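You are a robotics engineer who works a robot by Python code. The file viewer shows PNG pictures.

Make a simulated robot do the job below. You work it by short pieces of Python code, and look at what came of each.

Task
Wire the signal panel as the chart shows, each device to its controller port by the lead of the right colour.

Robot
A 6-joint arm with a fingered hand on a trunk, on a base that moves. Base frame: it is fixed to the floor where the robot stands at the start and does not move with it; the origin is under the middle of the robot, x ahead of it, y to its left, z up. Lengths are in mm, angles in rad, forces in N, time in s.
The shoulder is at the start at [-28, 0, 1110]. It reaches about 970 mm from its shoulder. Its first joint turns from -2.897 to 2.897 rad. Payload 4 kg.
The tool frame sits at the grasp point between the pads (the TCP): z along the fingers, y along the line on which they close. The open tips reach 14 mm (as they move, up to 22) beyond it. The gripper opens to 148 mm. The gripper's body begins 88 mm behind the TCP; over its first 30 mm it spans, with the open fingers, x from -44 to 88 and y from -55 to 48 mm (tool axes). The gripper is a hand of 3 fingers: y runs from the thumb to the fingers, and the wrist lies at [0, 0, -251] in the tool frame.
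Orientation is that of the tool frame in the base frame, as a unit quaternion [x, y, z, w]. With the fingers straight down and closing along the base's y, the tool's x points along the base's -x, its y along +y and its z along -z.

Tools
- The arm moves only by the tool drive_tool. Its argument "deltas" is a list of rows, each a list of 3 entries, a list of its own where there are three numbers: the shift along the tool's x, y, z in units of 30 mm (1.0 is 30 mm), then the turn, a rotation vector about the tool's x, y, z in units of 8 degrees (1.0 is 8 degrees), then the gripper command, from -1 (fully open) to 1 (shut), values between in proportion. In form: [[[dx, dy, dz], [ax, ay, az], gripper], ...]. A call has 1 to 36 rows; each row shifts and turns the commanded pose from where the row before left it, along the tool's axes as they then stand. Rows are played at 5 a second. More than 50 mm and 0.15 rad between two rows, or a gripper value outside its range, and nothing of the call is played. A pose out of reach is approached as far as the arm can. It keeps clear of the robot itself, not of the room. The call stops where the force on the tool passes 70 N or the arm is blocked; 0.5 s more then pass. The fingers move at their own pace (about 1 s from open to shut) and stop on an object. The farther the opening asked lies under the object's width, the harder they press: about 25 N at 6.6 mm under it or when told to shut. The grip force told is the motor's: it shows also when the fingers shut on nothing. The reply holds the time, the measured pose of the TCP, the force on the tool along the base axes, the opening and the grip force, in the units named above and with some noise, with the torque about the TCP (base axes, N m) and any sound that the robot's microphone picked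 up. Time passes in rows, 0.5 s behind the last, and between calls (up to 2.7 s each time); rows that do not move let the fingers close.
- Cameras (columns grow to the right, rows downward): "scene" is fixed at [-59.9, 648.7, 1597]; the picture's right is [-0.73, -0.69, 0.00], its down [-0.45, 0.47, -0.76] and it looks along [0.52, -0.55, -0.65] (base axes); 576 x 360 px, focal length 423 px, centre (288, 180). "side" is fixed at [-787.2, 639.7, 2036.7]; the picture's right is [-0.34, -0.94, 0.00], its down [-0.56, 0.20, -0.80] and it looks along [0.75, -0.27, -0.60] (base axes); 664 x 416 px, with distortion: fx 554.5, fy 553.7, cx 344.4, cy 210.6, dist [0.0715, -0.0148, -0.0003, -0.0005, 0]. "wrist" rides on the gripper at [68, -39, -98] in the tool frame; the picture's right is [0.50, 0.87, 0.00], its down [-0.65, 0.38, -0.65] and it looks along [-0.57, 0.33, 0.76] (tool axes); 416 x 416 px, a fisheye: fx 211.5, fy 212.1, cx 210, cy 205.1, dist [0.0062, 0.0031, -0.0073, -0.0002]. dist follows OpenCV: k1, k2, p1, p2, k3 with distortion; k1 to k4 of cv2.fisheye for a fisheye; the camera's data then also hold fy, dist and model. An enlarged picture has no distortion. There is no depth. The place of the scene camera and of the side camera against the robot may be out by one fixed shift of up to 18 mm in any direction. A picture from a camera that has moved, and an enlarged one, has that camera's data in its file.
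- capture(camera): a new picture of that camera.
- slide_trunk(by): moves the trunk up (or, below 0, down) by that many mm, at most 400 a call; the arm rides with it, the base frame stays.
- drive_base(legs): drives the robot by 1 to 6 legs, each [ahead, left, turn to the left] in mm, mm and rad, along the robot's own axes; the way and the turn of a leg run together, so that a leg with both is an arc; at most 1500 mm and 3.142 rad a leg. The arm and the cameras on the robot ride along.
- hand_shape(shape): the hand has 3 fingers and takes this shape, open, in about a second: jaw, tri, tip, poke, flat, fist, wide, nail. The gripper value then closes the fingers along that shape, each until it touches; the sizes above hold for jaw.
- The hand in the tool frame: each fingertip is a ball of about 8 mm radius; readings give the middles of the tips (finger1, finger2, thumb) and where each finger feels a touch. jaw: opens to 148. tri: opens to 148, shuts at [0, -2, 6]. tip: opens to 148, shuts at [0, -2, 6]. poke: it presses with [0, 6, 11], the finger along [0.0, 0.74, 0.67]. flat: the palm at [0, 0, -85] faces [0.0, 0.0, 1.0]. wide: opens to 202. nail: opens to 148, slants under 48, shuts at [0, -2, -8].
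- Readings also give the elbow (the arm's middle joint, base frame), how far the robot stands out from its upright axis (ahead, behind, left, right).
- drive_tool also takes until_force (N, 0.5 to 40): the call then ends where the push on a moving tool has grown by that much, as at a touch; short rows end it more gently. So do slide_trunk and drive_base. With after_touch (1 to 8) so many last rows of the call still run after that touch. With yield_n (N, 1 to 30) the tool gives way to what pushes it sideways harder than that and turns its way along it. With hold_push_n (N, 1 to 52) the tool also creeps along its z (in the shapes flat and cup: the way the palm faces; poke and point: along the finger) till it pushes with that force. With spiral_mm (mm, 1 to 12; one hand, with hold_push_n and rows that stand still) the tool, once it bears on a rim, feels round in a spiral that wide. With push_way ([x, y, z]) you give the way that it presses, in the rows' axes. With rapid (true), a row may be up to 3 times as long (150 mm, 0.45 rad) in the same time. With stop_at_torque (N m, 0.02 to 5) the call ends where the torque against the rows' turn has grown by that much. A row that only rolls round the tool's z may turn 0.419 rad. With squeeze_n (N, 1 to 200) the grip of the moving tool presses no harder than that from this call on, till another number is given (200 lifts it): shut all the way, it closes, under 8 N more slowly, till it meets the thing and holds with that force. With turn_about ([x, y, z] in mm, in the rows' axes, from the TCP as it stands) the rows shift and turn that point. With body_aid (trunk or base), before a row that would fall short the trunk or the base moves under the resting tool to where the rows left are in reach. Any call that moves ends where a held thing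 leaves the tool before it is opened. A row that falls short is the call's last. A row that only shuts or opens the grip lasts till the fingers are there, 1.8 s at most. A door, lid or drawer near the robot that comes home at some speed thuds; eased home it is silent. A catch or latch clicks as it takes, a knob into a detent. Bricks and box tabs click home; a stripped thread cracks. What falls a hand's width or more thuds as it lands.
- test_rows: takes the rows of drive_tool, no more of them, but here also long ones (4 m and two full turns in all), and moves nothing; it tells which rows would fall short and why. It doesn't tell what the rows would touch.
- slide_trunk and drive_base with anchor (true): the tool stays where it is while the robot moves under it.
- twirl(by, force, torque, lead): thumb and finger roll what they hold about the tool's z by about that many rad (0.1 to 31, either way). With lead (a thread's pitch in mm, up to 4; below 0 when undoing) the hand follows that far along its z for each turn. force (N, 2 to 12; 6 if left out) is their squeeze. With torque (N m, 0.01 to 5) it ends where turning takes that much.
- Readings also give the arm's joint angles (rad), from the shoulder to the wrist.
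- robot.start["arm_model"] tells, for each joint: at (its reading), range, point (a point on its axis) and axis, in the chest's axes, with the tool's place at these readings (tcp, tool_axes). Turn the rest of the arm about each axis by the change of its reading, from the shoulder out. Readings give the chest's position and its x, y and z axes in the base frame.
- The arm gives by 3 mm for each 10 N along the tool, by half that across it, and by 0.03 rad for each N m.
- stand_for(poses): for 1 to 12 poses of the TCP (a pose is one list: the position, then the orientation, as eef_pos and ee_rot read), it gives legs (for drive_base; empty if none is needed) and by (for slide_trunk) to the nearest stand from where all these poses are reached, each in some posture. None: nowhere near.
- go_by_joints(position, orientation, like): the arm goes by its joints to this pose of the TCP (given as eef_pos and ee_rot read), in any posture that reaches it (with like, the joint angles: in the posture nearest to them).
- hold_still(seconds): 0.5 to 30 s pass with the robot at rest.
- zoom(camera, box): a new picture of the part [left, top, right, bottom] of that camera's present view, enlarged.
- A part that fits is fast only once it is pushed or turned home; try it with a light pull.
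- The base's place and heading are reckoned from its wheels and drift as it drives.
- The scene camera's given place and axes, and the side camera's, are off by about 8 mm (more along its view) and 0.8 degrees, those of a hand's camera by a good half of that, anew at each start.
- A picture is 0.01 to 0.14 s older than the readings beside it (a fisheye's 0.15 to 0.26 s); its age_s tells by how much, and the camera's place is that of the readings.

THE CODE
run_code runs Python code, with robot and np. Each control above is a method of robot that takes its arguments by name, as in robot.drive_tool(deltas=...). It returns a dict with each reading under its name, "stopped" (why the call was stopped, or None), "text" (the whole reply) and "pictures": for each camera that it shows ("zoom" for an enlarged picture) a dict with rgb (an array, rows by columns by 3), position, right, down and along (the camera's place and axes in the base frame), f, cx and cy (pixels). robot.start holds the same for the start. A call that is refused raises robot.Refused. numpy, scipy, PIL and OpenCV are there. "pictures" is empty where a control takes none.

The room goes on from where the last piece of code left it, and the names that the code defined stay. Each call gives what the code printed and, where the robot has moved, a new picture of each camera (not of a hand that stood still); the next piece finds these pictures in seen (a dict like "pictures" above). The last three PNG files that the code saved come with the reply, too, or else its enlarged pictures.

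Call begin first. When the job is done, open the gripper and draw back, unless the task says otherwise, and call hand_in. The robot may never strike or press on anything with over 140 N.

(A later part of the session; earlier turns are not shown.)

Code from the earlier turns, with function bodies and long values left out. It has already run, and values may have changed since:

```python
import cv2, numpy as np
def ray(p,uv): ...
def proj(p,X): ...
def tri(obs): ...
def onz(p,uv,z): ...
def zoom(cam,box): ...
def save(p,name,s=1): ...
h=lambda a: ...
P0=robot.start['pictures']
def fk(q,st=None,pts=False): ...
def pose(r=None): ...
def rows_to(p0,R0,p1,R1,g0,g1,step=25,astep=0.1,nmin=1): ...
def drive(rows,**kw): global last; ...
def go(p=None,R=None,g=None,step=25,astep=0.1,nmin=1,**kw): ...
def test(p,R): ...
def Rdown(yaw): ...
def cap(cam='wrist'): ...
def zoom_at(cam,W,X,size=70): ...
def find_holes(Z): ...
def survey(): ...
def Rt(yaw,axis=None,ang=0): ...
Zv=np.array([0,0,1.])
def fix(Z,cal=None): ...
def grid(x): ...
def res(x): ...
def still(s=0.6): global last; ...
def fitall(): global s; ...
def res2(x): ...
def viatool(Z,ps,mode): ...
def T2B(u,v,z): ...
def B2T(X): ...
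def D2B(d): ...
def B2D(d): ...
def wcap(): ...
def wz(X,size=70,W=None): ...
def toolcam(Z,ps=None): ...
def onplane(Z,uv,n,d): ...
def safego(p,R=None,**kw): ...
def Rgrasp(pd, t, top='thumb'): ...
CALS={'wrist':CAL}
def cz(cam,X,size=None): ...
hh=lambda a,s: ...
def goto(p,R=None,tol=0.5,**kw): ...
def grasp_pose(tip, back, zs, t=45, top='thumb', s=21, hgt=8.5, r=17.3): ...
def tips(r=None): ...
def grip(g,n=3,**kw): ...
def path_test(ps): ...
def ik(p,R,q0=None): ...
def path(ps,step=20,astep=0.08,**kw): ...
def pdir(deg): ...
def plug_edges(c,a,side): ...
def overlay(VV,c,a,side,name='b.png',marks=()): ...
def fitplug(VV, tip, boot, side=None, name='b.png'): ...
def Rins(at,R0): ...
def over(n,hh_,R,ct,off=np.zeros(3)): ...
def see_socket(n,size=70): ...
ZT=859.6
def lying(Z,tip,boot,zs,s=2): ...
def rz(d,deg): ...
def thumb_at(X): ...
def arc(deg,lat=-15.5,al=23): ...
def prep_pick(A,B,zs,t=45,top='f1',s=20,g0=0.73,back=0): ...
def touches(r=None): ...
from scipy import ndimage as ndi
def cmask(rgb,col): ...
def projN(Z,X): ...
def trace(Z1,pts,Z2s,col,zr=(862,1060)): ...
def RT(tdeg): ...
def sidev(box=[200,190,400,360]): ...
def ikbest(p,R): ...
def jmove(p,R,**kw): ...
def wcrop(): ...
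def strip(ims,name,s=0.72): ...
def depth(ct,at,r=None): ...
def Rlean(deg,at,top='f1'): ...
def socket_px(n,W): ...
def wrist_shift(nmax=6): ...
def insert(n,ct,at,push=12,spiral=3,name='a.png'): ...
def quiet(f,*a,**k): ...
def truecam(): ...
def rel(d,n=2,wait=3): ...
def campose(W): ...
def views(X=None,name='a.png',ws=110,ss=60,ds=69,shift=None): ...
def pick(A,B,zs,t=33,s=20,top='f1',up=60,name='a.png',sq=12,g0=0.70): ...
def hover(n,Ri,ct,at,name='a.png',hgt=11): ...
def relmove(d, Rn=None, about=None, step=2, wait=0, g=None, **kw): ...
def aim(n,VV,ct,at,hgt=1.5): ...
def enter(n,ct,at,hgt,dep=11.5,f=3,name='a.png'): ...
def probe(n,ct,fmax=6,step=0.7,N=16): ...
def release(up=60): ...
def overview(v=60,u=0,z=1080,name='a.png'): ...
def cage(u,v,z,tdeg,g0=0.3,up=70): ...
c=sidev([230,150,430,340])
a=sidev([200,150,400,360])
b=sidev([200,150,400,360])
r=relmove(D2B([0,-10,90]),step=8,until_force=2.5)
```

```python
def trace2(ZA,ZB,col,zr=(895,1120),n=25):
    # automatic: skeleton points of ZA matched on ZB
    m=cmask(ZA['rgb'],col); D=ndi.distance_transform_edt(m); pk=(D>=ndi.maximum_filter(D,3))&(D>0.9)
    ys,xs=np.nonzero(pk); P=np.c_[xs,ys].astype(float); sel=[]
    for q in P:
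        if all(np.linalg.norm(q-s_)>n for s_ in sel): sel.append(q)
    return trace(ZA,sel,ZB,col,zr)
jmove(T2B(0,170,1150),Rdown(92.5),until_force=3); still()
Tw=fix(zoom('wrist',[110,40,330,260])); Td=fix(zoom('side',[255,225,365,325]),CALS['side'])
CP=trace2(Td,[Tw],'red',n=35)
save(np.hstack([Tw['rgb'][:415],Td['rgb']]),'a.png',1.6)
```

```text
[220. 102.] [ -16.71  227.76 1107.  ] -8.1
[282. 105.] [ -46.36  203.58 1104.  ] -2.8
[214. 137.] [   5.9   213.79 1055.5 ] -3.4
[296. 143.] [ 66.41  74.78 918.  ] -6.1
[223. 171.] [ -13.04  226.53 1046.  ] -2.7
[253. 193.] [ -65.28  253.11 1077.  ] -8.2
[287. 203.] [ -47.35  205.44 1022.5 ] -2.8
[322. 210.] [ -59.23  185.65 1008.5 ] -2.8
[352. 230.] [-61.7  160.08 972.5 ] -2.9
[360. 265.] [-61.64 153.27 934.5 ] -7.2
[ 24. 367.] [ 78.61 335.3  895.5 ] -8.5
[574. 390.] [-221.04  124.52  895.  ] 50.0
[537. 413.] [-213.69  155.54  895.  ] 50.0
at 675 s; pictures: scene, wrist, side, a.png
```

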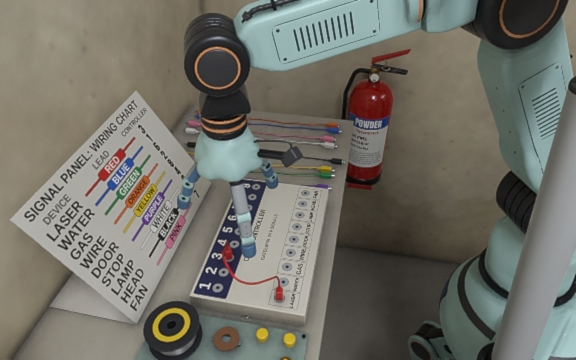

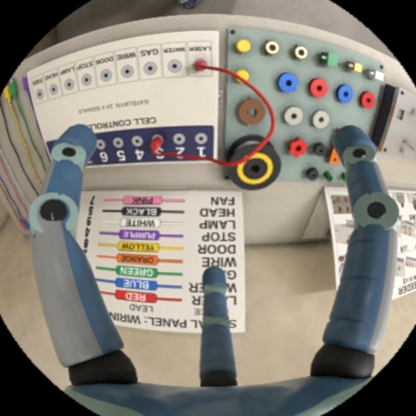

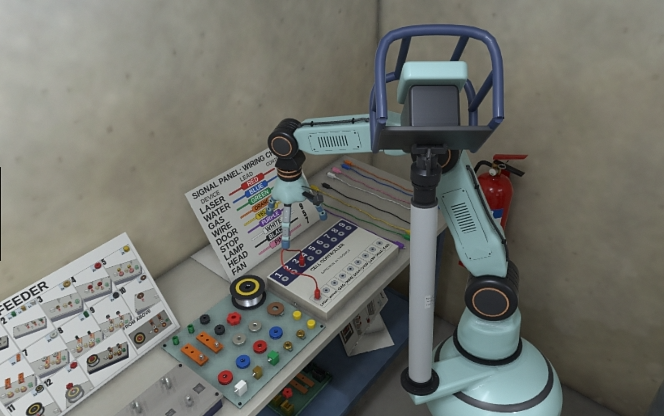

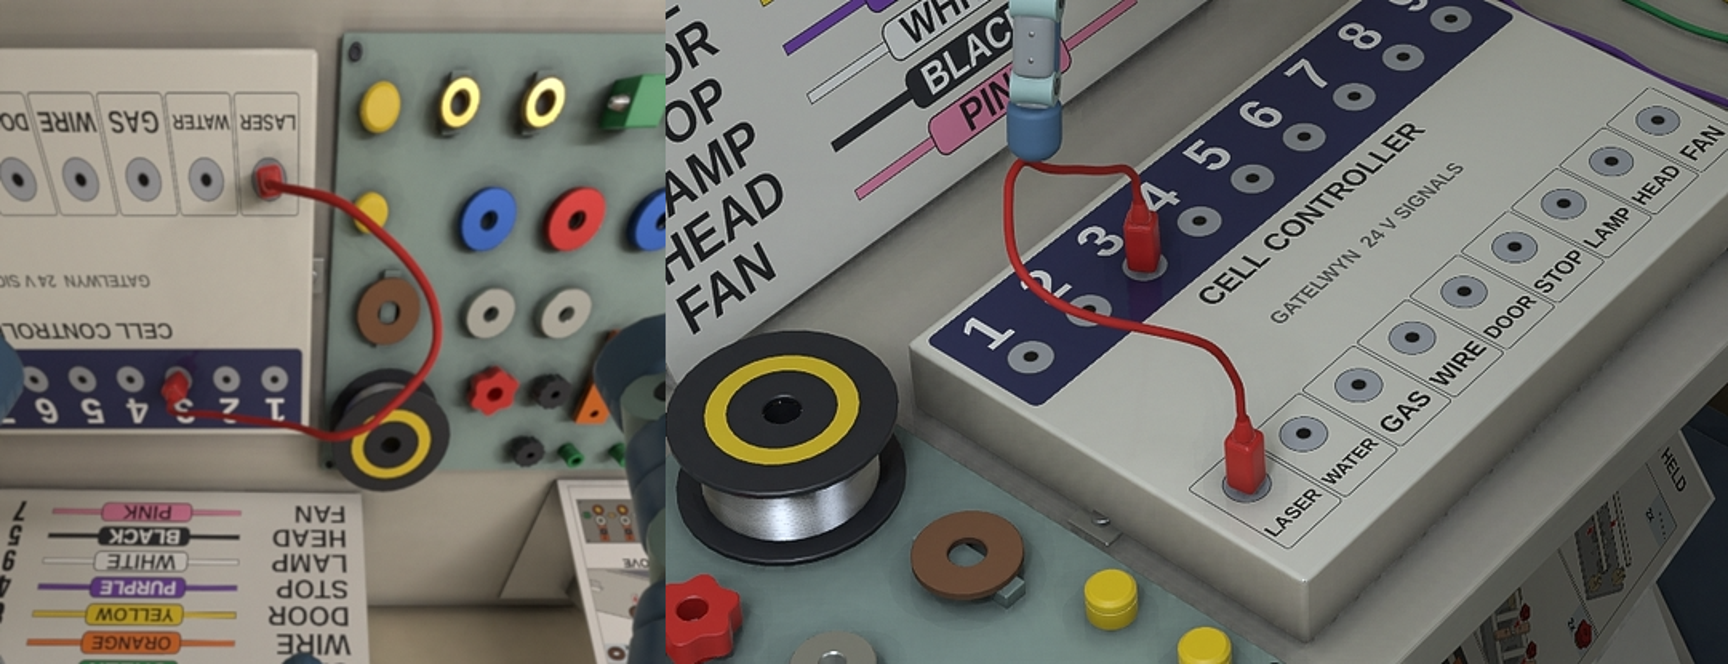

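```python
def must(r):
    if r['stopped']: raise Exception('stopped: '+r['stopped'][:80]+' at '+str(B2T(r['eef_pos']))+str(r['wrist_force'])+str(r.get('touch')))
    return r
def cage(u,v,z,tdeg,g0=0.3,up=70):
    drive([[[0,0,0],[0,0,0],g0]]*5)
    must(jmove(T2B(u,v,z+up),RT(tdeg),astep=0.12))
    must(go(T2B(u,v,z),step=6,until_force=3))
    a=cap()['rgb']
    r=drive([[[0,0,0],[0,0,0],g] for g in [0.5,0.65,0.8,1,1,1,1]],squeeze_n=8); print(r['fingertips'],r.get('touch'),r['grasp_force'])
    return a
a=cage(-5,220,1030,165,up=80); b=cap()['rgb']
must(path([(T2B(-30,255,995),RT(165)),(T2B(-50,270,935),RT(165))],step=7,until_force=2.5)); c=cap()['rgb']
drive([[[0,0,0],[0,0,0],-0.5]]*6); d=cap()['rgb']
save(np.hstack([a,b,c,d]),'a.png',1.1)
```

```text
[[6.0, 4.9, 7.0], [-6.5, 4.2, 6.5], [-0.4, -4.8, 7.0]] None 8.2
at 694 s; pictures: scene, wrist, side, a.png
```

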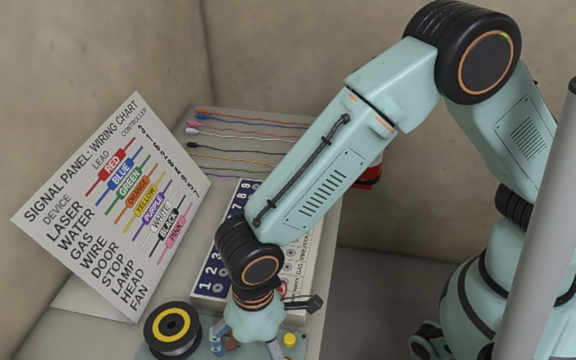

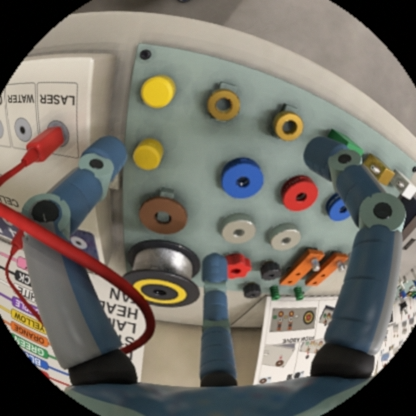

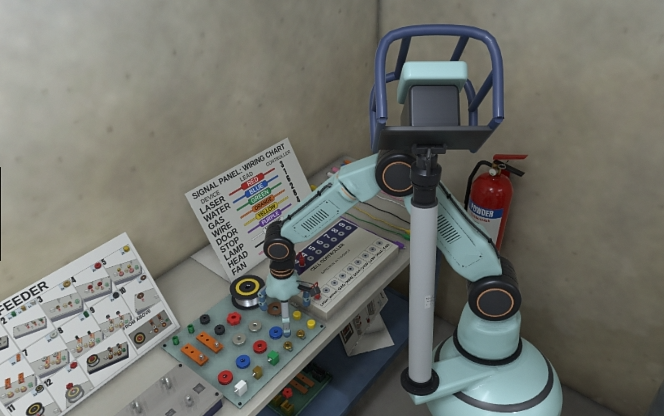

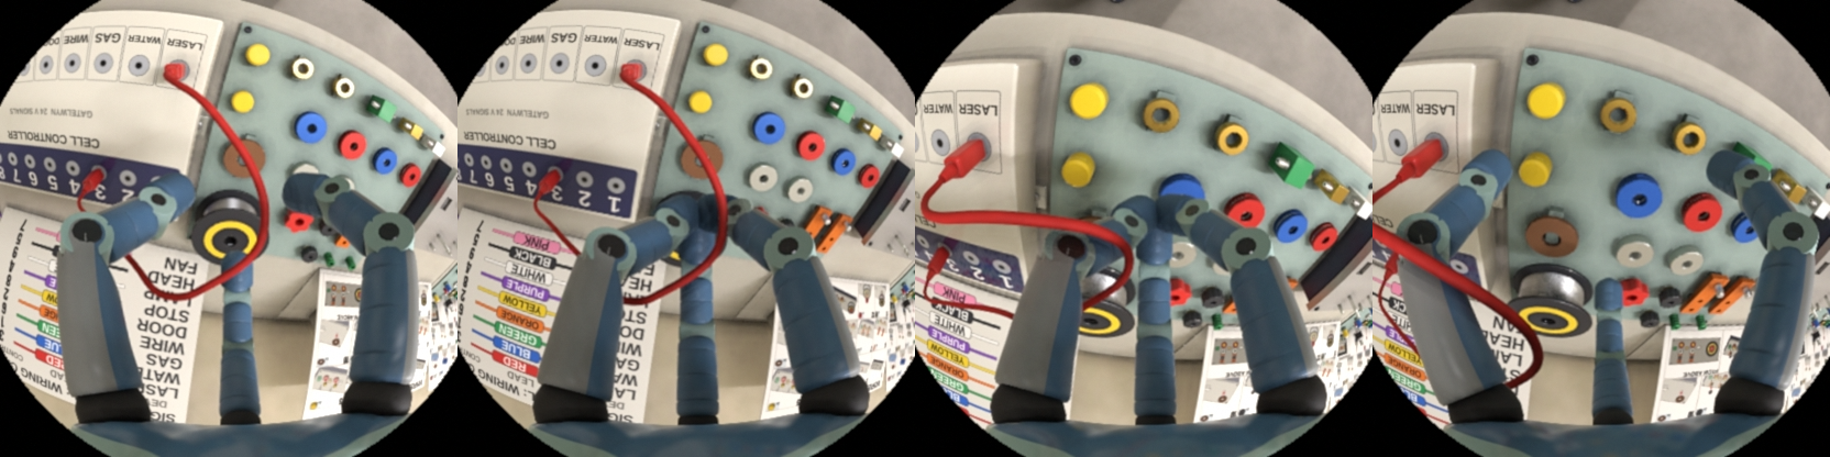

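```python
must(path([(T2B(-35,255,985),RT(165)),(T2B(-10,230,1050),RT(165)),(T2B(0,215,1130),RT(165))],step=8,until_force=2.5)); still(1)
save(np.hstack([cap()['rgb'][:415],sidev([230,150,430,340])]),'a.png',1.5)
```

```text
at 704 s; pictures: scene, wrist, side, a.png
```

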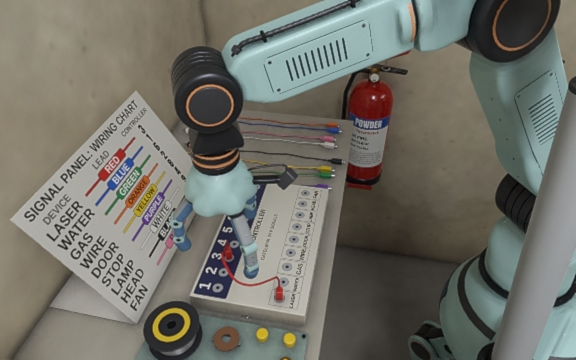

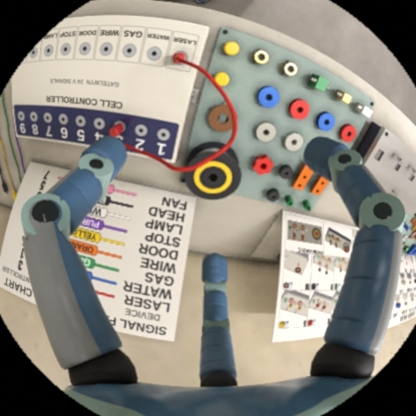

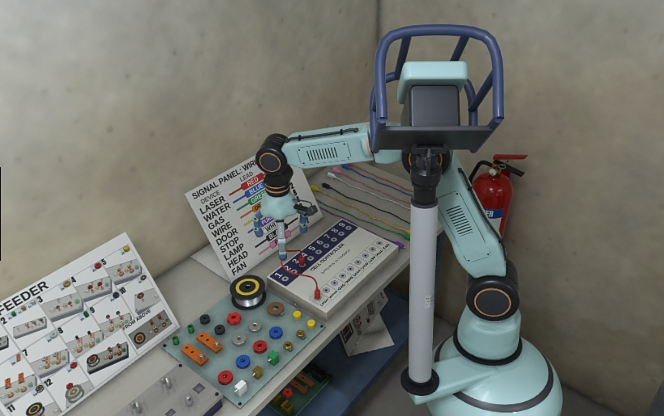

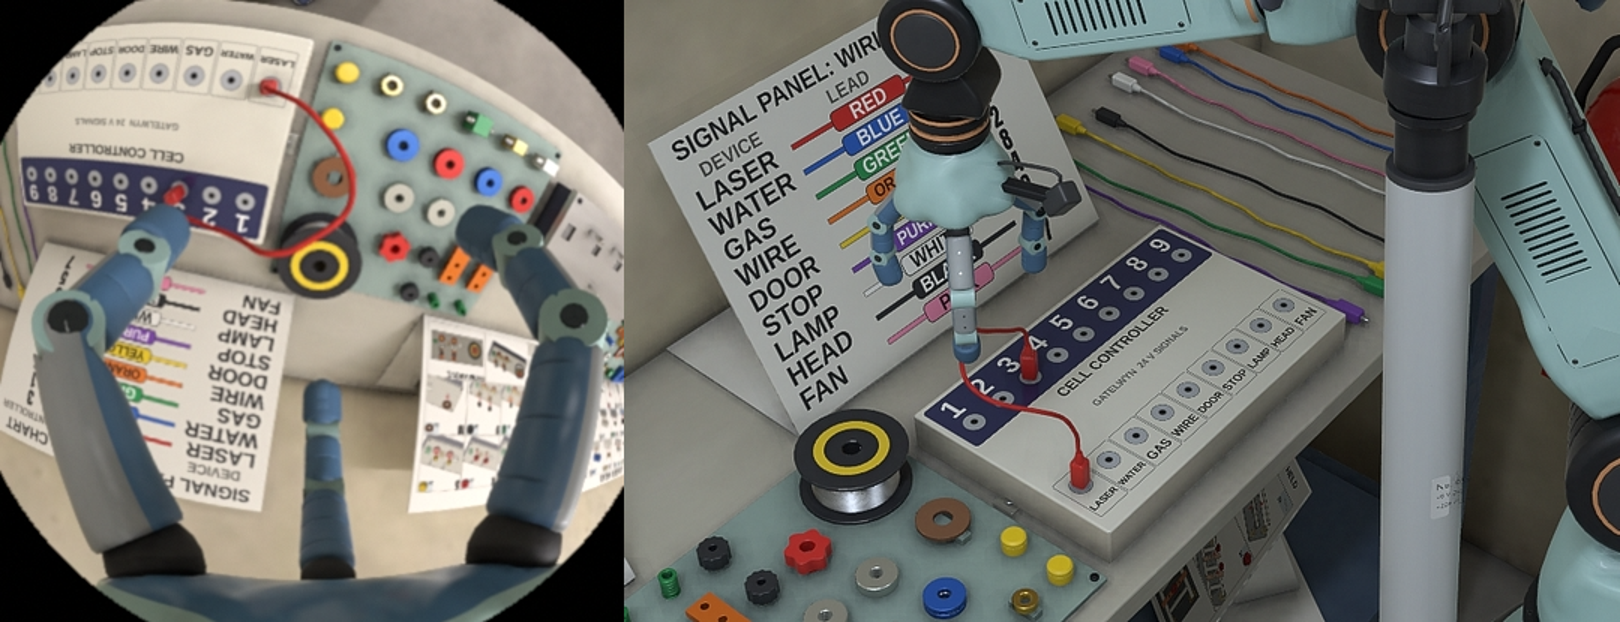

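```python
path([(T2B(-20,-100,1150),Rdown(92.5))]); path([(T2B(-70,-440,985),Rdown(92.5))]); still()
W=wcap(); N1=wz(T2B(-100,-450,866),200,W); save(N1,'a.png',2.5)
```

```text
at 713 s; pictures: scene, wrist, side, a.png
```

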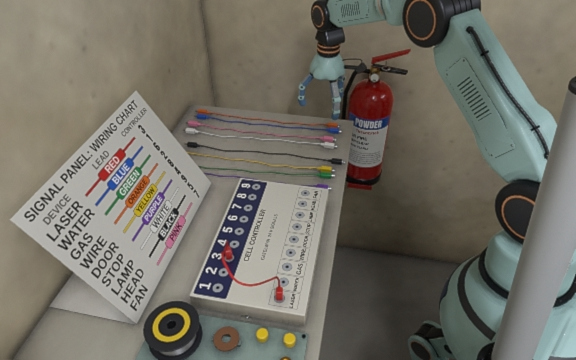

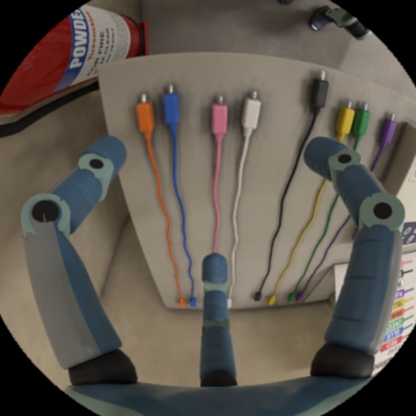

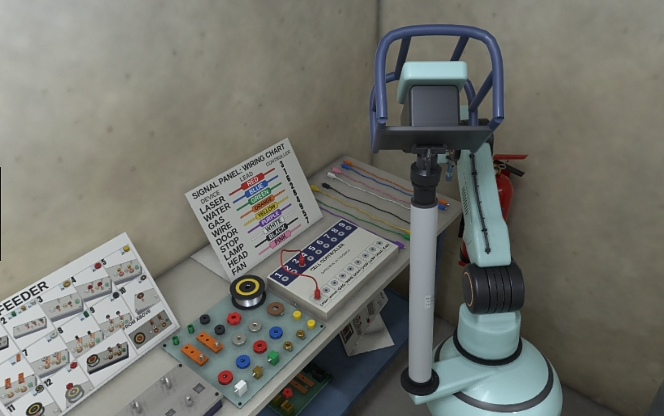

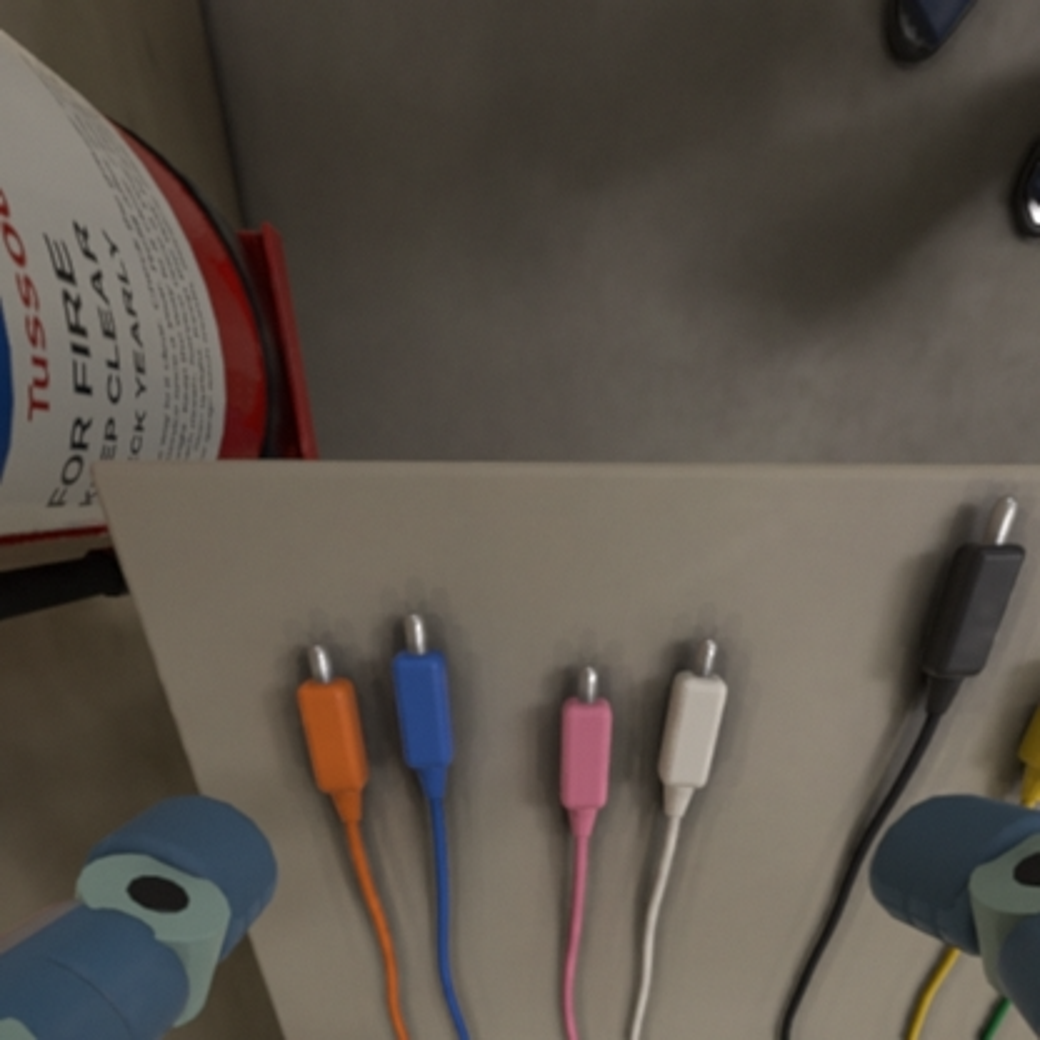

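```python
NP={}
for n,a,b in [('orange',(316,646),(350,822)),('blue',(413,615),(434,797)),('pink',(588,667),(581,835)),('white',(710,639),(675,817)),('black',(1010,498),(936,713))]:
    print(n,end=' '); NP[n]=lying(N1,a,b,ZT,2.5)
print('corner',B2T(onz(N1,hh((92,462),2.5),ZT)))
Wf=wcap(); Sc=fix(cap('scene'),CALS['scene']); Sd=fix(cap('side'),CALS['side'])
Sd0=fix(P0['side'],CALS['side']); Sc0=fix(P0['scene'],CALS['scene']); Wr0=fix(P0['wrist'])
print('handle tip',B2T(tri([(Sc0,(410,50)),(Wr0,(40,234))])[0]),'gauge',B2T(tri([(Sc0,(374,77)),(Wr0,(85,237))])[0]),'label',B2T(tri([(Sc0,(370,124)),(Wf,(70,55))])[0]))
path([(T2B(-60,-330,1050),Rdown(92.5))])
r=robot.slide_trunk(by=-50); last=r; print(r['text'])
```

```text
orange tip [-115.7  -510.64  866.4 ] boot [ -65.76 -511.02  866.4 ] len 49.9 dir 179.6
blue tip [-123.11 -482.83  866.4 ] boot [ -74.03 -482.71  866.4 ] len 49.1 dir -179.9
pink tip [-110.9  -435.13  866.4 ] boot [ -61.66 -435.53  866.4 ] len 49.2 dir 179.5
white tip [-117.89 -401.77  866.4 ] boot [ -67.86 -405.18  866.4 ] len 50.1 dir 176.1
black tip [-148.23 -332.65  866.4 ] boot [ -99.37 -332.2   866.4 ] len 48.9 dir -179.5
corner [-153.86 -558.94  859.6 ]
handle tip [-295.98 -665.05 1064.09] gauge [-198.2  -662.28  974.12] label [-193.87 -630.97  806.41]
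clock: 715.9
eef_pos: [531.1, -64.3, 1000.3]
ee_rot: [-0.02, 1.0, -0.002, -0.002]
wrist_force: [0.5, -0.6, 0.0]
moment: [-0.01, 0.05, 0.02]
grip_width: 108.9
grasp_force: 0.0
shape: tip
fingertips: [[54.5, 30.9, 6.0], [-54.4, 32.4, 6.0], [-0.3, -63.9, 5.6]]
joint angles: [0.119, 0.408, 0.0, 1.393, 0.017, 1.168, -1.737]
elbow: [199.6, -23.6, 1351.5]
trunk travel left (down, up): [-211.0, 106.0]
robot x, y, heading: [-3.9, -1.7, 0.0]
stands out: [604.0, 306.0, 355.0, 260.0]
chest position: [-65.9, -0.0, 1065.3]
chest axes: [[0.9846, 0.0, -0.1746], [0.0, 1.0, 0.0], [0.1746, 0.0, 0.9846]]
at 716 s; pictures: scene, wrist, side
```

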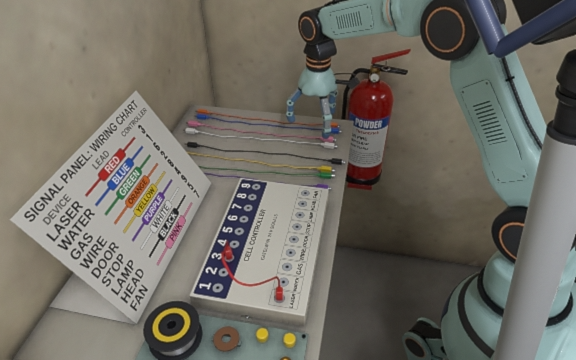

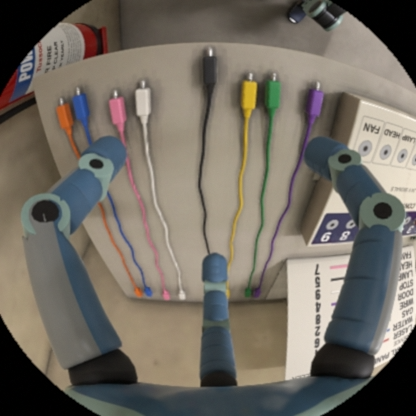

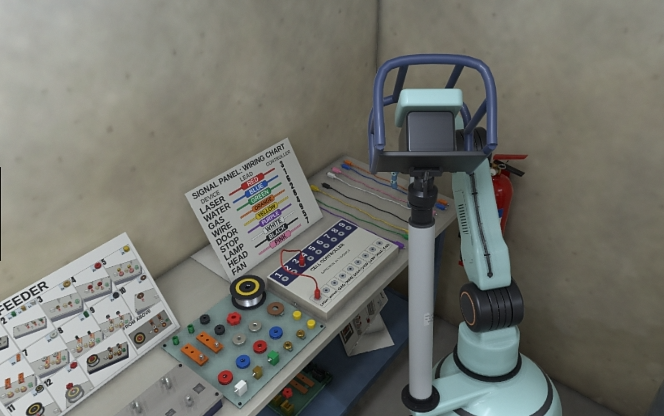

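```python
last=robot.slide_trunk(by=50)
def nudge(pts,lean,z,t=12,g=0.1,f=2.5,up=50):
    Rp=Rgrasp(pdir(lean),-t,'thumb'); drive([[[0,0,0],[0,0,0],g]]*5); th=np.array(last['fingertips'][2])
    P=[T2B(u,v,z)-Rp@th for u,v in pts]; print(ikbest(P[0],Rp))
    must(jmove(P[0]+Zv*up,Rp,astep=0.12)); safego(P[0]+Zv*15,Rp,step=10)
    r=go(P[0],Rp,step=1.5,until_force=f); print(tips()[2],touches()); a=cap()['rgb']
    for i in range(1,len(P)): r=relmove(P[i]-P[i-1],step=2,until_force=6)
    print(tips()[2],touches(),r['wrist_force'])
    d=(P[-2]-P[-1]); relmove(d/np.linalg.norm(d)*2+Zv*5,step=3); relmove(Zv*up,step=12)
    return a
a=nudge([(-95,-496.8),(-95,-484)],0,ZT+18)
jmove(T2B(-70,-470,985),Rdown(92.5),astep=0.12); still()
W=wcap(); N1=wz(T2B(-95,-470,866),130,W); save(N1,'a.png',2)
```

```text
(array([ 0.34,  0.91,  0.  ,  1.  , -0.12,  1.22,  2.29]), np.float64(0.0))
[ -94.89 -497.07  878.43] [None, None, array([ -94.6, -504.4,  873.6])]
[ -95.76 -486.12  878.79] [] [-0.2, -0.5, -0.9]
at 742 s; pictures: scene, wrist, side, a.png
```

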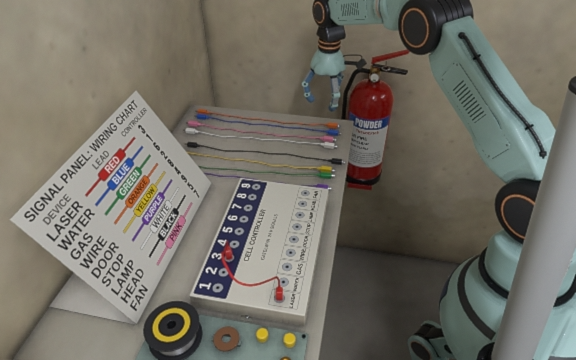

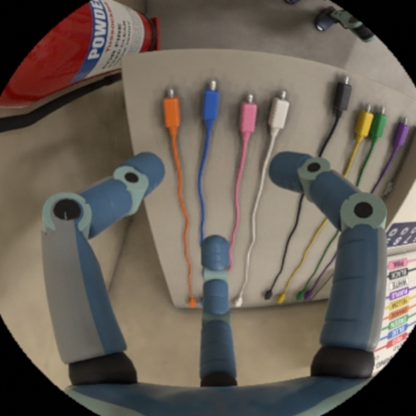

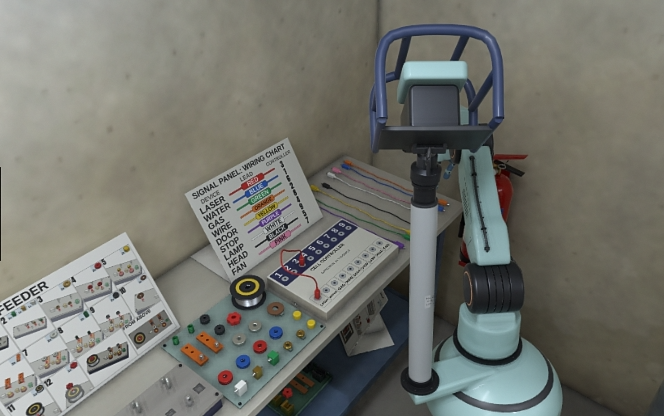

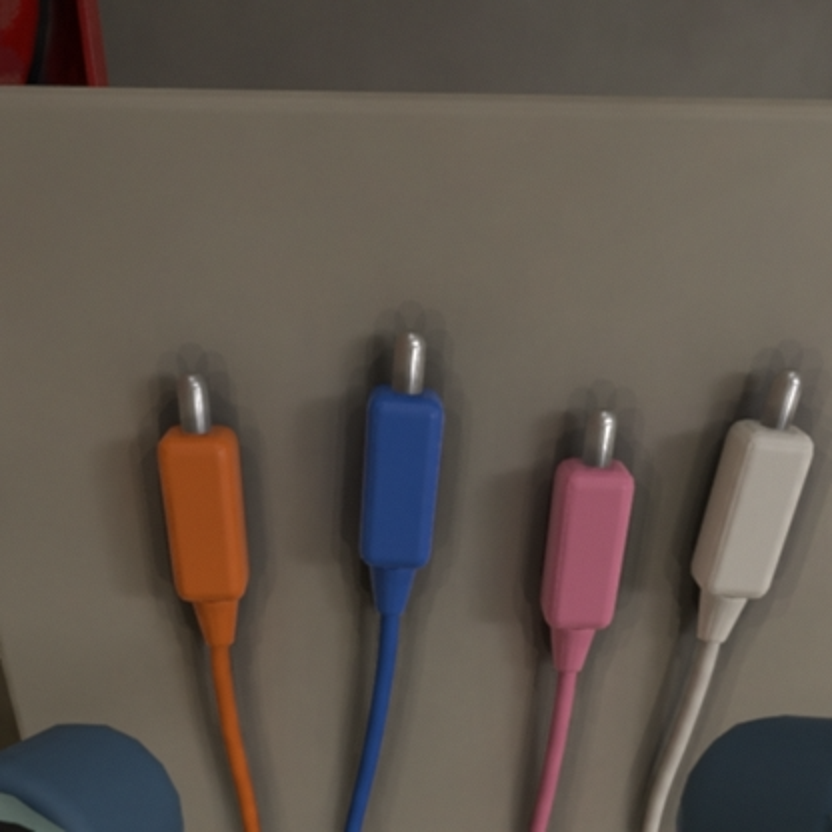

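```python
for n,a,b in [('orange',(191,374),(221,645)),('blue',(411,332),(389,613)),('pink',(605,410),(569,670)),('white',(793,371),(710,640))]:
    print(n,end=' '); NP[n]=lying(N1,a,b,ZT,2)
def toppick(A,B,zs,side=1,up=50,sq=12):
    # side=+1: the finger pair on the right of the pin direction
    pd=(A-B)*[1,1,0];pd/=np.linalg.norm(pd); y=rz(pd,-90*side); R=np.column_stack([np.cross(y,-Zv),y,-Zv])
    p=(A+B)/2+y*6; p[2]=zs+14.5; print('ik',*ikbest(p,R))
    drive([[[0,0,0],[0,0,0],0.5]]*4+[[[0,0,0],[0,0,0],0.6]]*3)
    must(jmove(p+Zv*up,R,astep=0.12)); safego(p+Zv*20,R,step=10); still(0.5)
    r=go(p-Zv*2,R,step=2,until_force=2.2); print('down',tips()[:,2]-zs,touches()); a=wcrop()
    r=drive([[[0,0,0],[0,0,0],1.0]]*6,squeeze_n=sq); print(r['grasp_force'],r['fingertips'],r.get('touch')); b=wcrop()
    r=relmove(Zv*25,step=5,wait=2); print(r['grasp_force'],r['fingertips'],r.get('touch')); c=wcrop()
    strip([a,b,c],'b.png',1.0)
    return R
Rtp=toppick(*NP['orange'],ZT)
```

```text
orange tip [-116.08 -510.46  866.4 ] boot [ -66.27 -510.27  866.4 ] len 49.8 dir -179.8
blue tip [-122.9  -470.89  866.4 ] boot [ -73.46 -474.43  866.4 ] len 49.6 dir 175.9
pink tip [-111.21 -434.83  866.4 ] boot [ -61.5  -435.18  866.4 ] len 49.7 dir 179.6
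white tip [-117.77 -401.79  866.4 ] boot [ -68.43 -405.92  866.4 ] len 49.5 dir 175.2
ik [ 0.35  0.92  0.    1.02  0.06  1.06 -2.52] 0.0
STOPPED: stopped in row 12: the force on the tool changed by as much as was asked; the commanded pose now lies on the row's line, as far along as the tool got
down [10.   9.4  9.7] [None, None, array([ -90.1, -528. ,  859.8])]
12.3 [[7.5, 7.8, 3.4], [-7.3, 6.6, 2.9], [0.1, -17.0, 5.6]] [[7.4, 3.3, 7.2], [-6.1, 2.9, 5.7], [0.1, -12.3, 4.7]]
11.8 [[8.2, 7.2, 2.1], [-8.3, 7.3, 3.5], [0.1, -17.0, 5.6]] [[8.0, 2.3, 7.0], [-7.2, 0.3, 6.1], [0.1, -13.7, 6.6]]
at 754 s; pictures: scene, wrist, side, b.png
```

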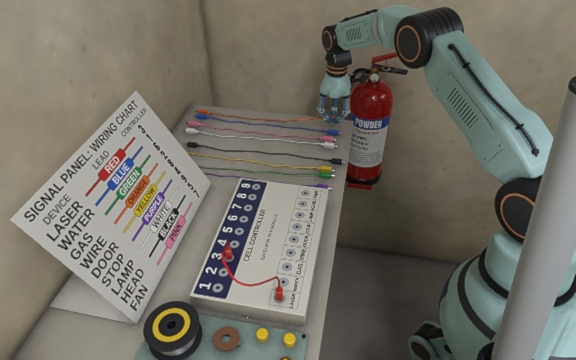

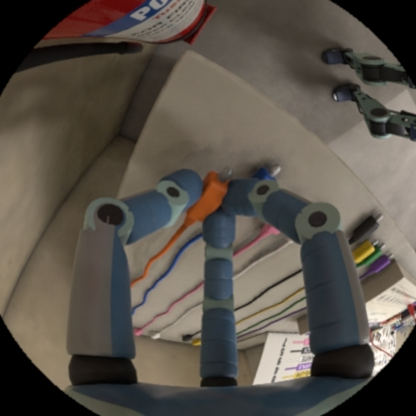

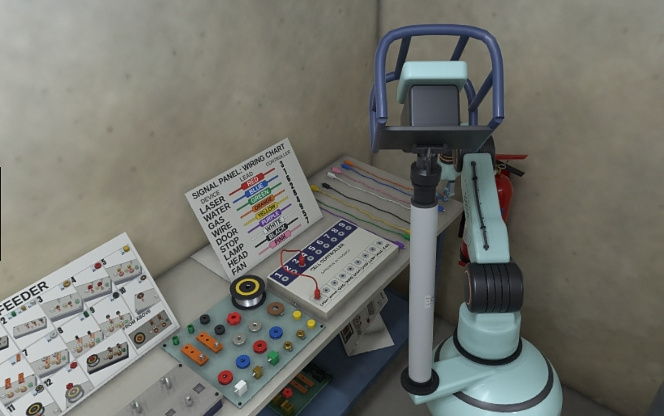

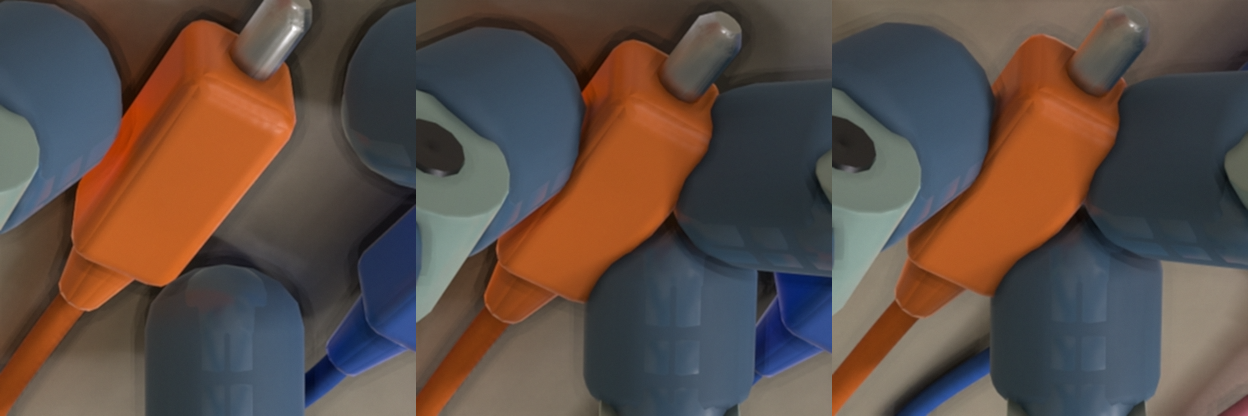

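```python
def place(u,v,zs,R=None,hi=30):
    R=pose()[1] if R is None else R
    p=T2B(u,v,zs+14.5)+R[:,1]*5.5
    must(path([(p+Zv*hi,R)],step=10)); r=go(p-Zv*2,R,step=2.5,until_force=2); print(tips()[:,2]-zs,touches())
    drive([[[0,0,0],[0,0,0],0.6]]*4); relmove(Zv*40,step=8)
relmove(Zv*15,step=8)
place(-62,-367,ZT,hi=40)
drive([[[0,0,0],[0,0,0],0.1]]*3)
jmove(T2B(-40,-370,985),Rdown(92.5),astep=0.12); still()
W=wcap(); N1=wz(T2B(-65,-370,866),130,W); save(N1,'a.png',2)
```

```text
STOPPED: stopped in row 18: the force on the tool changed by as much as was asked; the commanded pose now lies on the row's line, as far along as the tool got
[13.6 12.2 10.1] [array([ -69.5, -361.3,  868.5]), array([ -53.5, -362.5,  869.9]), array([ -61.2, -375.7,  868.6])]
at 769 s; pictures: scene, wrist, side, a.png
```

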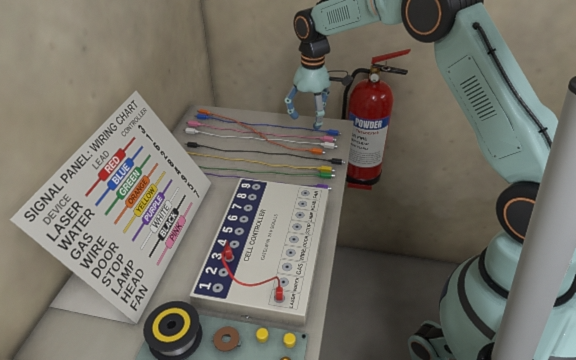

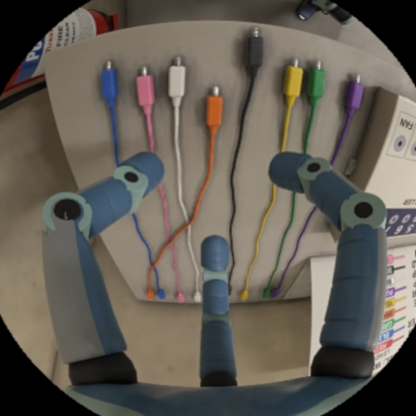

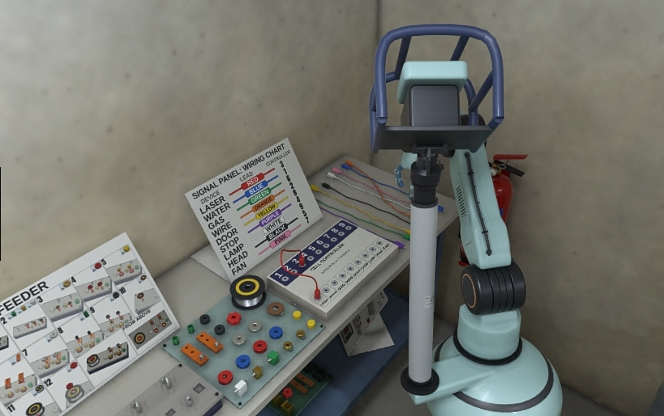

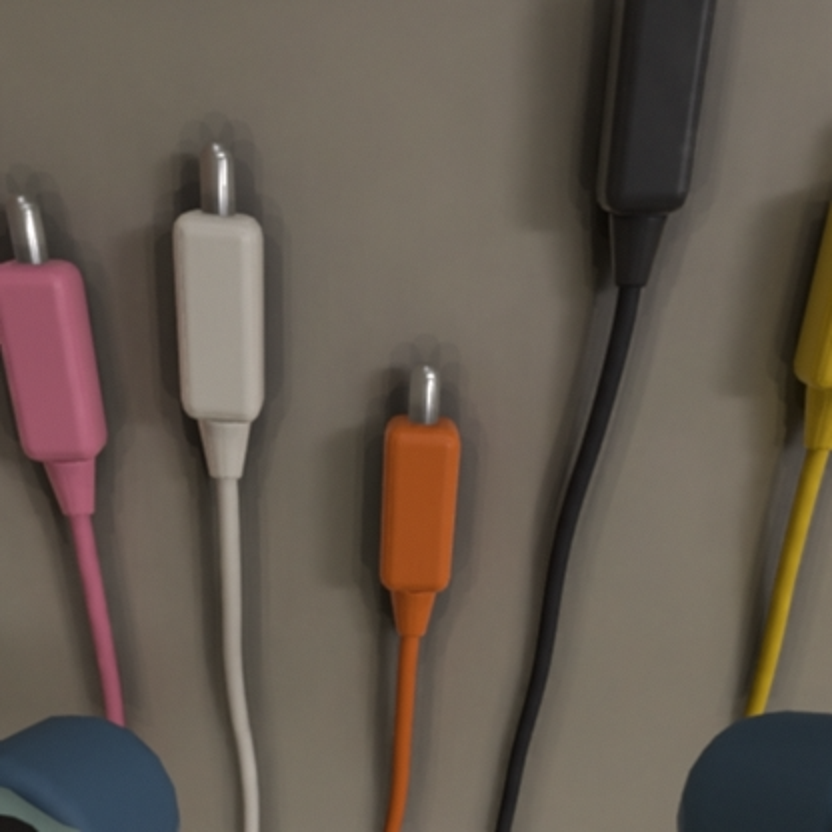

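```python
A,B=lying(N1,(425,364),(410,637),ZT)
pick(A,B,ZT,name='b.png',sq=11,s=21)
ps=[(T2B(-50,-390,980),Rgrasp(pdir(170),20,'f1')),(T2B(-50,-450,1120),Rgrasp(pdir(150),-10,'f1')),(T2B(-70,-490,1250),Rgrasp(pdir(140),-28,'f1')),(T2B(-80,-470,1315),Rgrasp(pdir(135),-28,'f1'))]
print(path_test(ps))
```

```text
tip [ -87.69 -368.27  866.4 ] boot [ -37.66 -370.27  866.4 ] len 50.1 dir 177.7
ik [ 0.04  1.09  0.    0.77 -0.29  1.64 -2.61] 0.0
STOPPED: stopped in row 10: the force on the tool changed by as much as was asked; the commanded pose now lies on the row's line, as far along as the tool got
down [26.65 10.7  11.24] [None, None, array([ -58.2, -385.3,  860.2])] [0.1, 0.1, 0.3]
pinch 4.0 [np.float64(13.3), np.float64(13.1), np.float64(12.5)]
held 11.3 [[9.1, 6.2, 6.0], [-12.8, 8.5, 6.1], [0.3, -13.6, 4.4]] [[6.7, 4.8, 14.1], [-9.8, 4.0, 6.2], [-2.7, -8.8, 5.0]]
every row is in reach
fingertips at the last pose, as now bent (base frame): [[580.0, -192.0, 1305.0], [598.0, -182.0, 1312.0], [592.0, -206.0, 1313.0]]
at 782 s; pictures: scene, wrist, side, b.png
```

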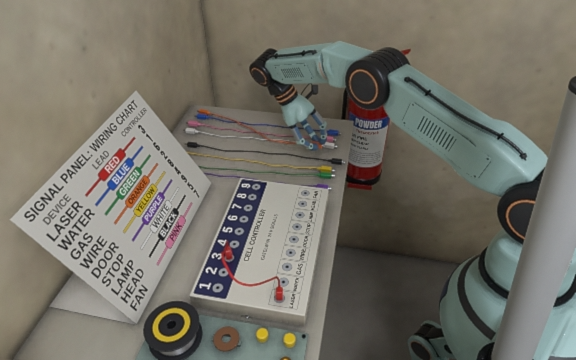

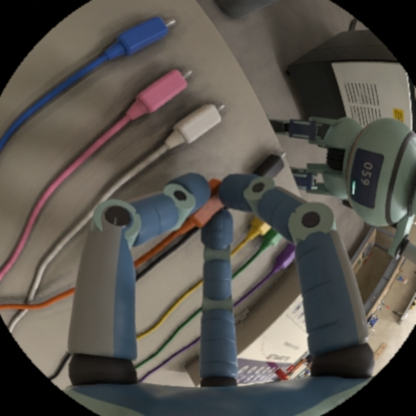

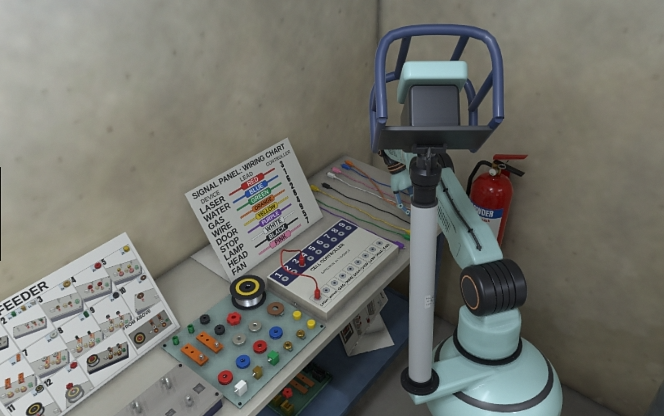

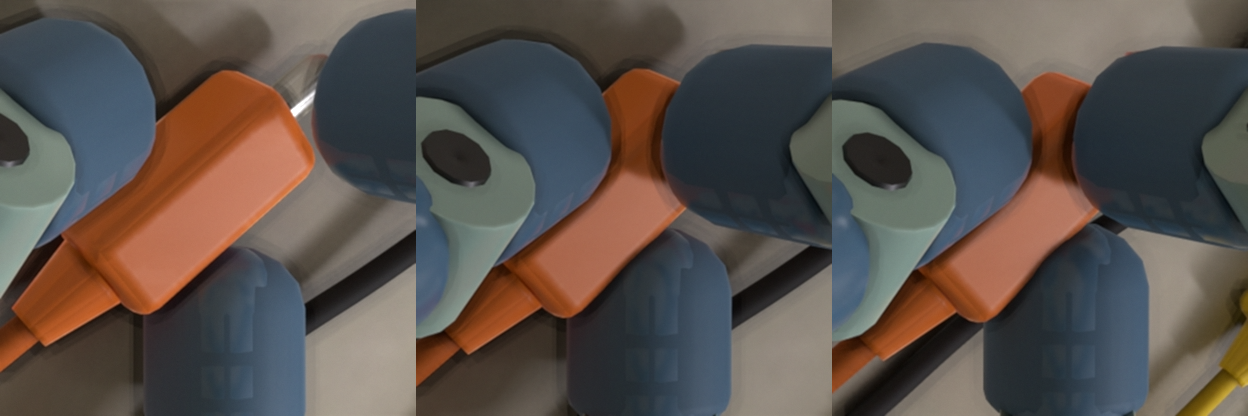

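```python
must(path(ps[:3],step=10,astep=0.05)); still(1); a=zoom('scene',[170,0,400,200])['rgb']; w=wcrop()
must(path(ps[3:],step=5)); still(2); b=zoom('scene',[170,0,400,200])['rgb']; print(last['grasp_force'],last.get('touch'))
save(np.hstack([a,b,cv2.resize(wcrop(),(360,360))]),'a.png',1.2)
```

```text
10.6 [[6.1, 3.6, 13.7], [-10.0, 3.0, 5.5], [-3.2, -9.3, 5.7]]
at 798 s; pictures: scene, wrist, side, a.png
```

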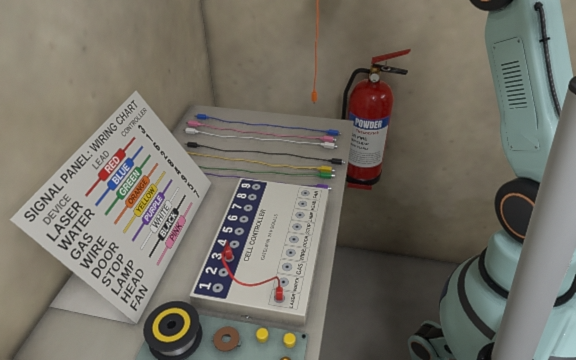

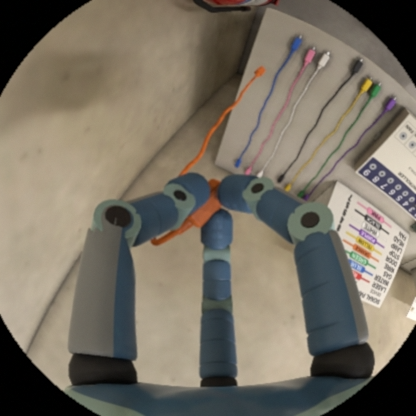

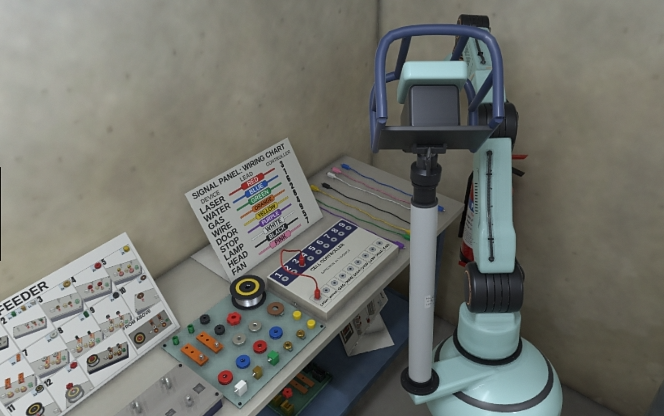

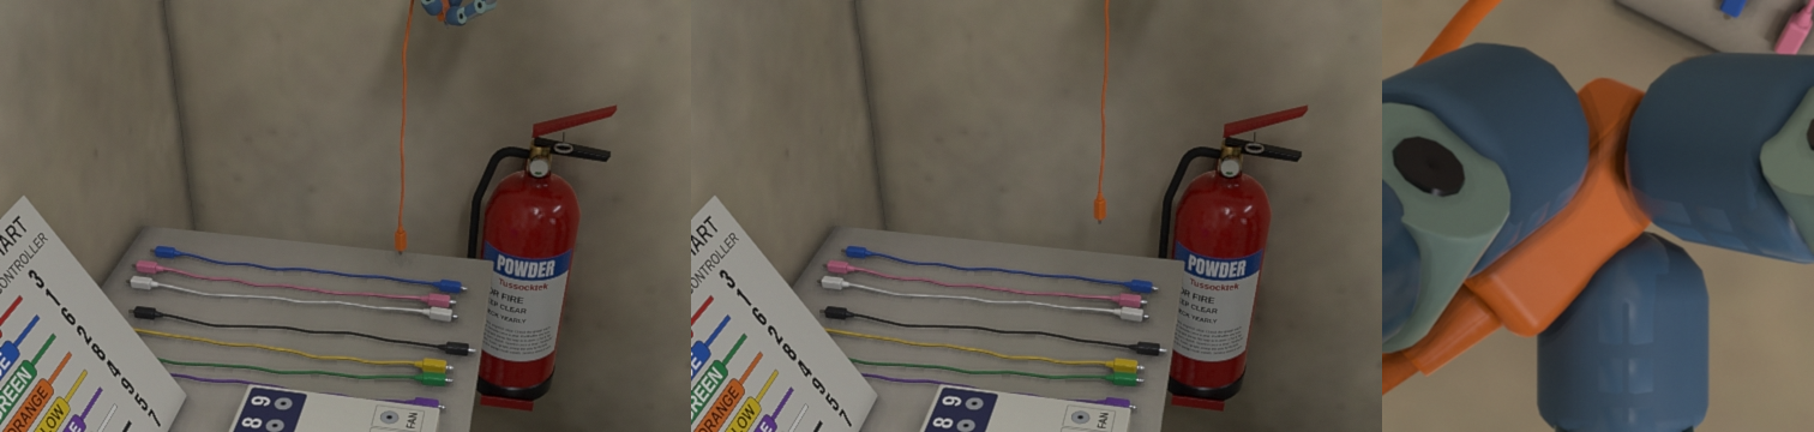

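```python
Rv=Rgrasp(pdir(90),0,'f1')
must(path([(T2B(-40,-300,1325),Rgrasp(pdir(110),-12,'f1')),(T2B(10,-90,1325),Rv)],step=8,astep=0.04)); still(4)
def hangview(X):
    out=[cz('scene',X,70),cz('side',X,80)]
    save(np.hstack([out[0]['rgb'],cv2.resize(out[1]['rgb'],None,fx=360/out[1]['rgb'].shape[0],fy=360/out[1]['rgb'].shape[0])]),'a.png',1.5); return out
def plug_center(Z,col):
    m=cmask(Z['rgb'],col); D=ndi.distance_transform_edt(m); k=D>0.62*D.max()
    lab,n=ndi.label(k); i=np.argmax(ndi.sum(k,lab,range(1,n+1)))+1
    return np.array(ndi.center_of_mass(lab==i))[::-1]
HV=hangview(T2B(10,-160,950))
X,e=tri([(Z,plug_center(Z,'orange')) for Z in HV]); print('B centre',B2T(X),e,'TCP',B2T(pose()[0]),last['grasp_force'])
```

```text
B centre [   8.85 -152.11  950.42] [1.2, 1.2] TCP [   8.3   -91.12 1325.2 ] 7.8
at 814 s; pictures: scene, wrist, side, a.png
```

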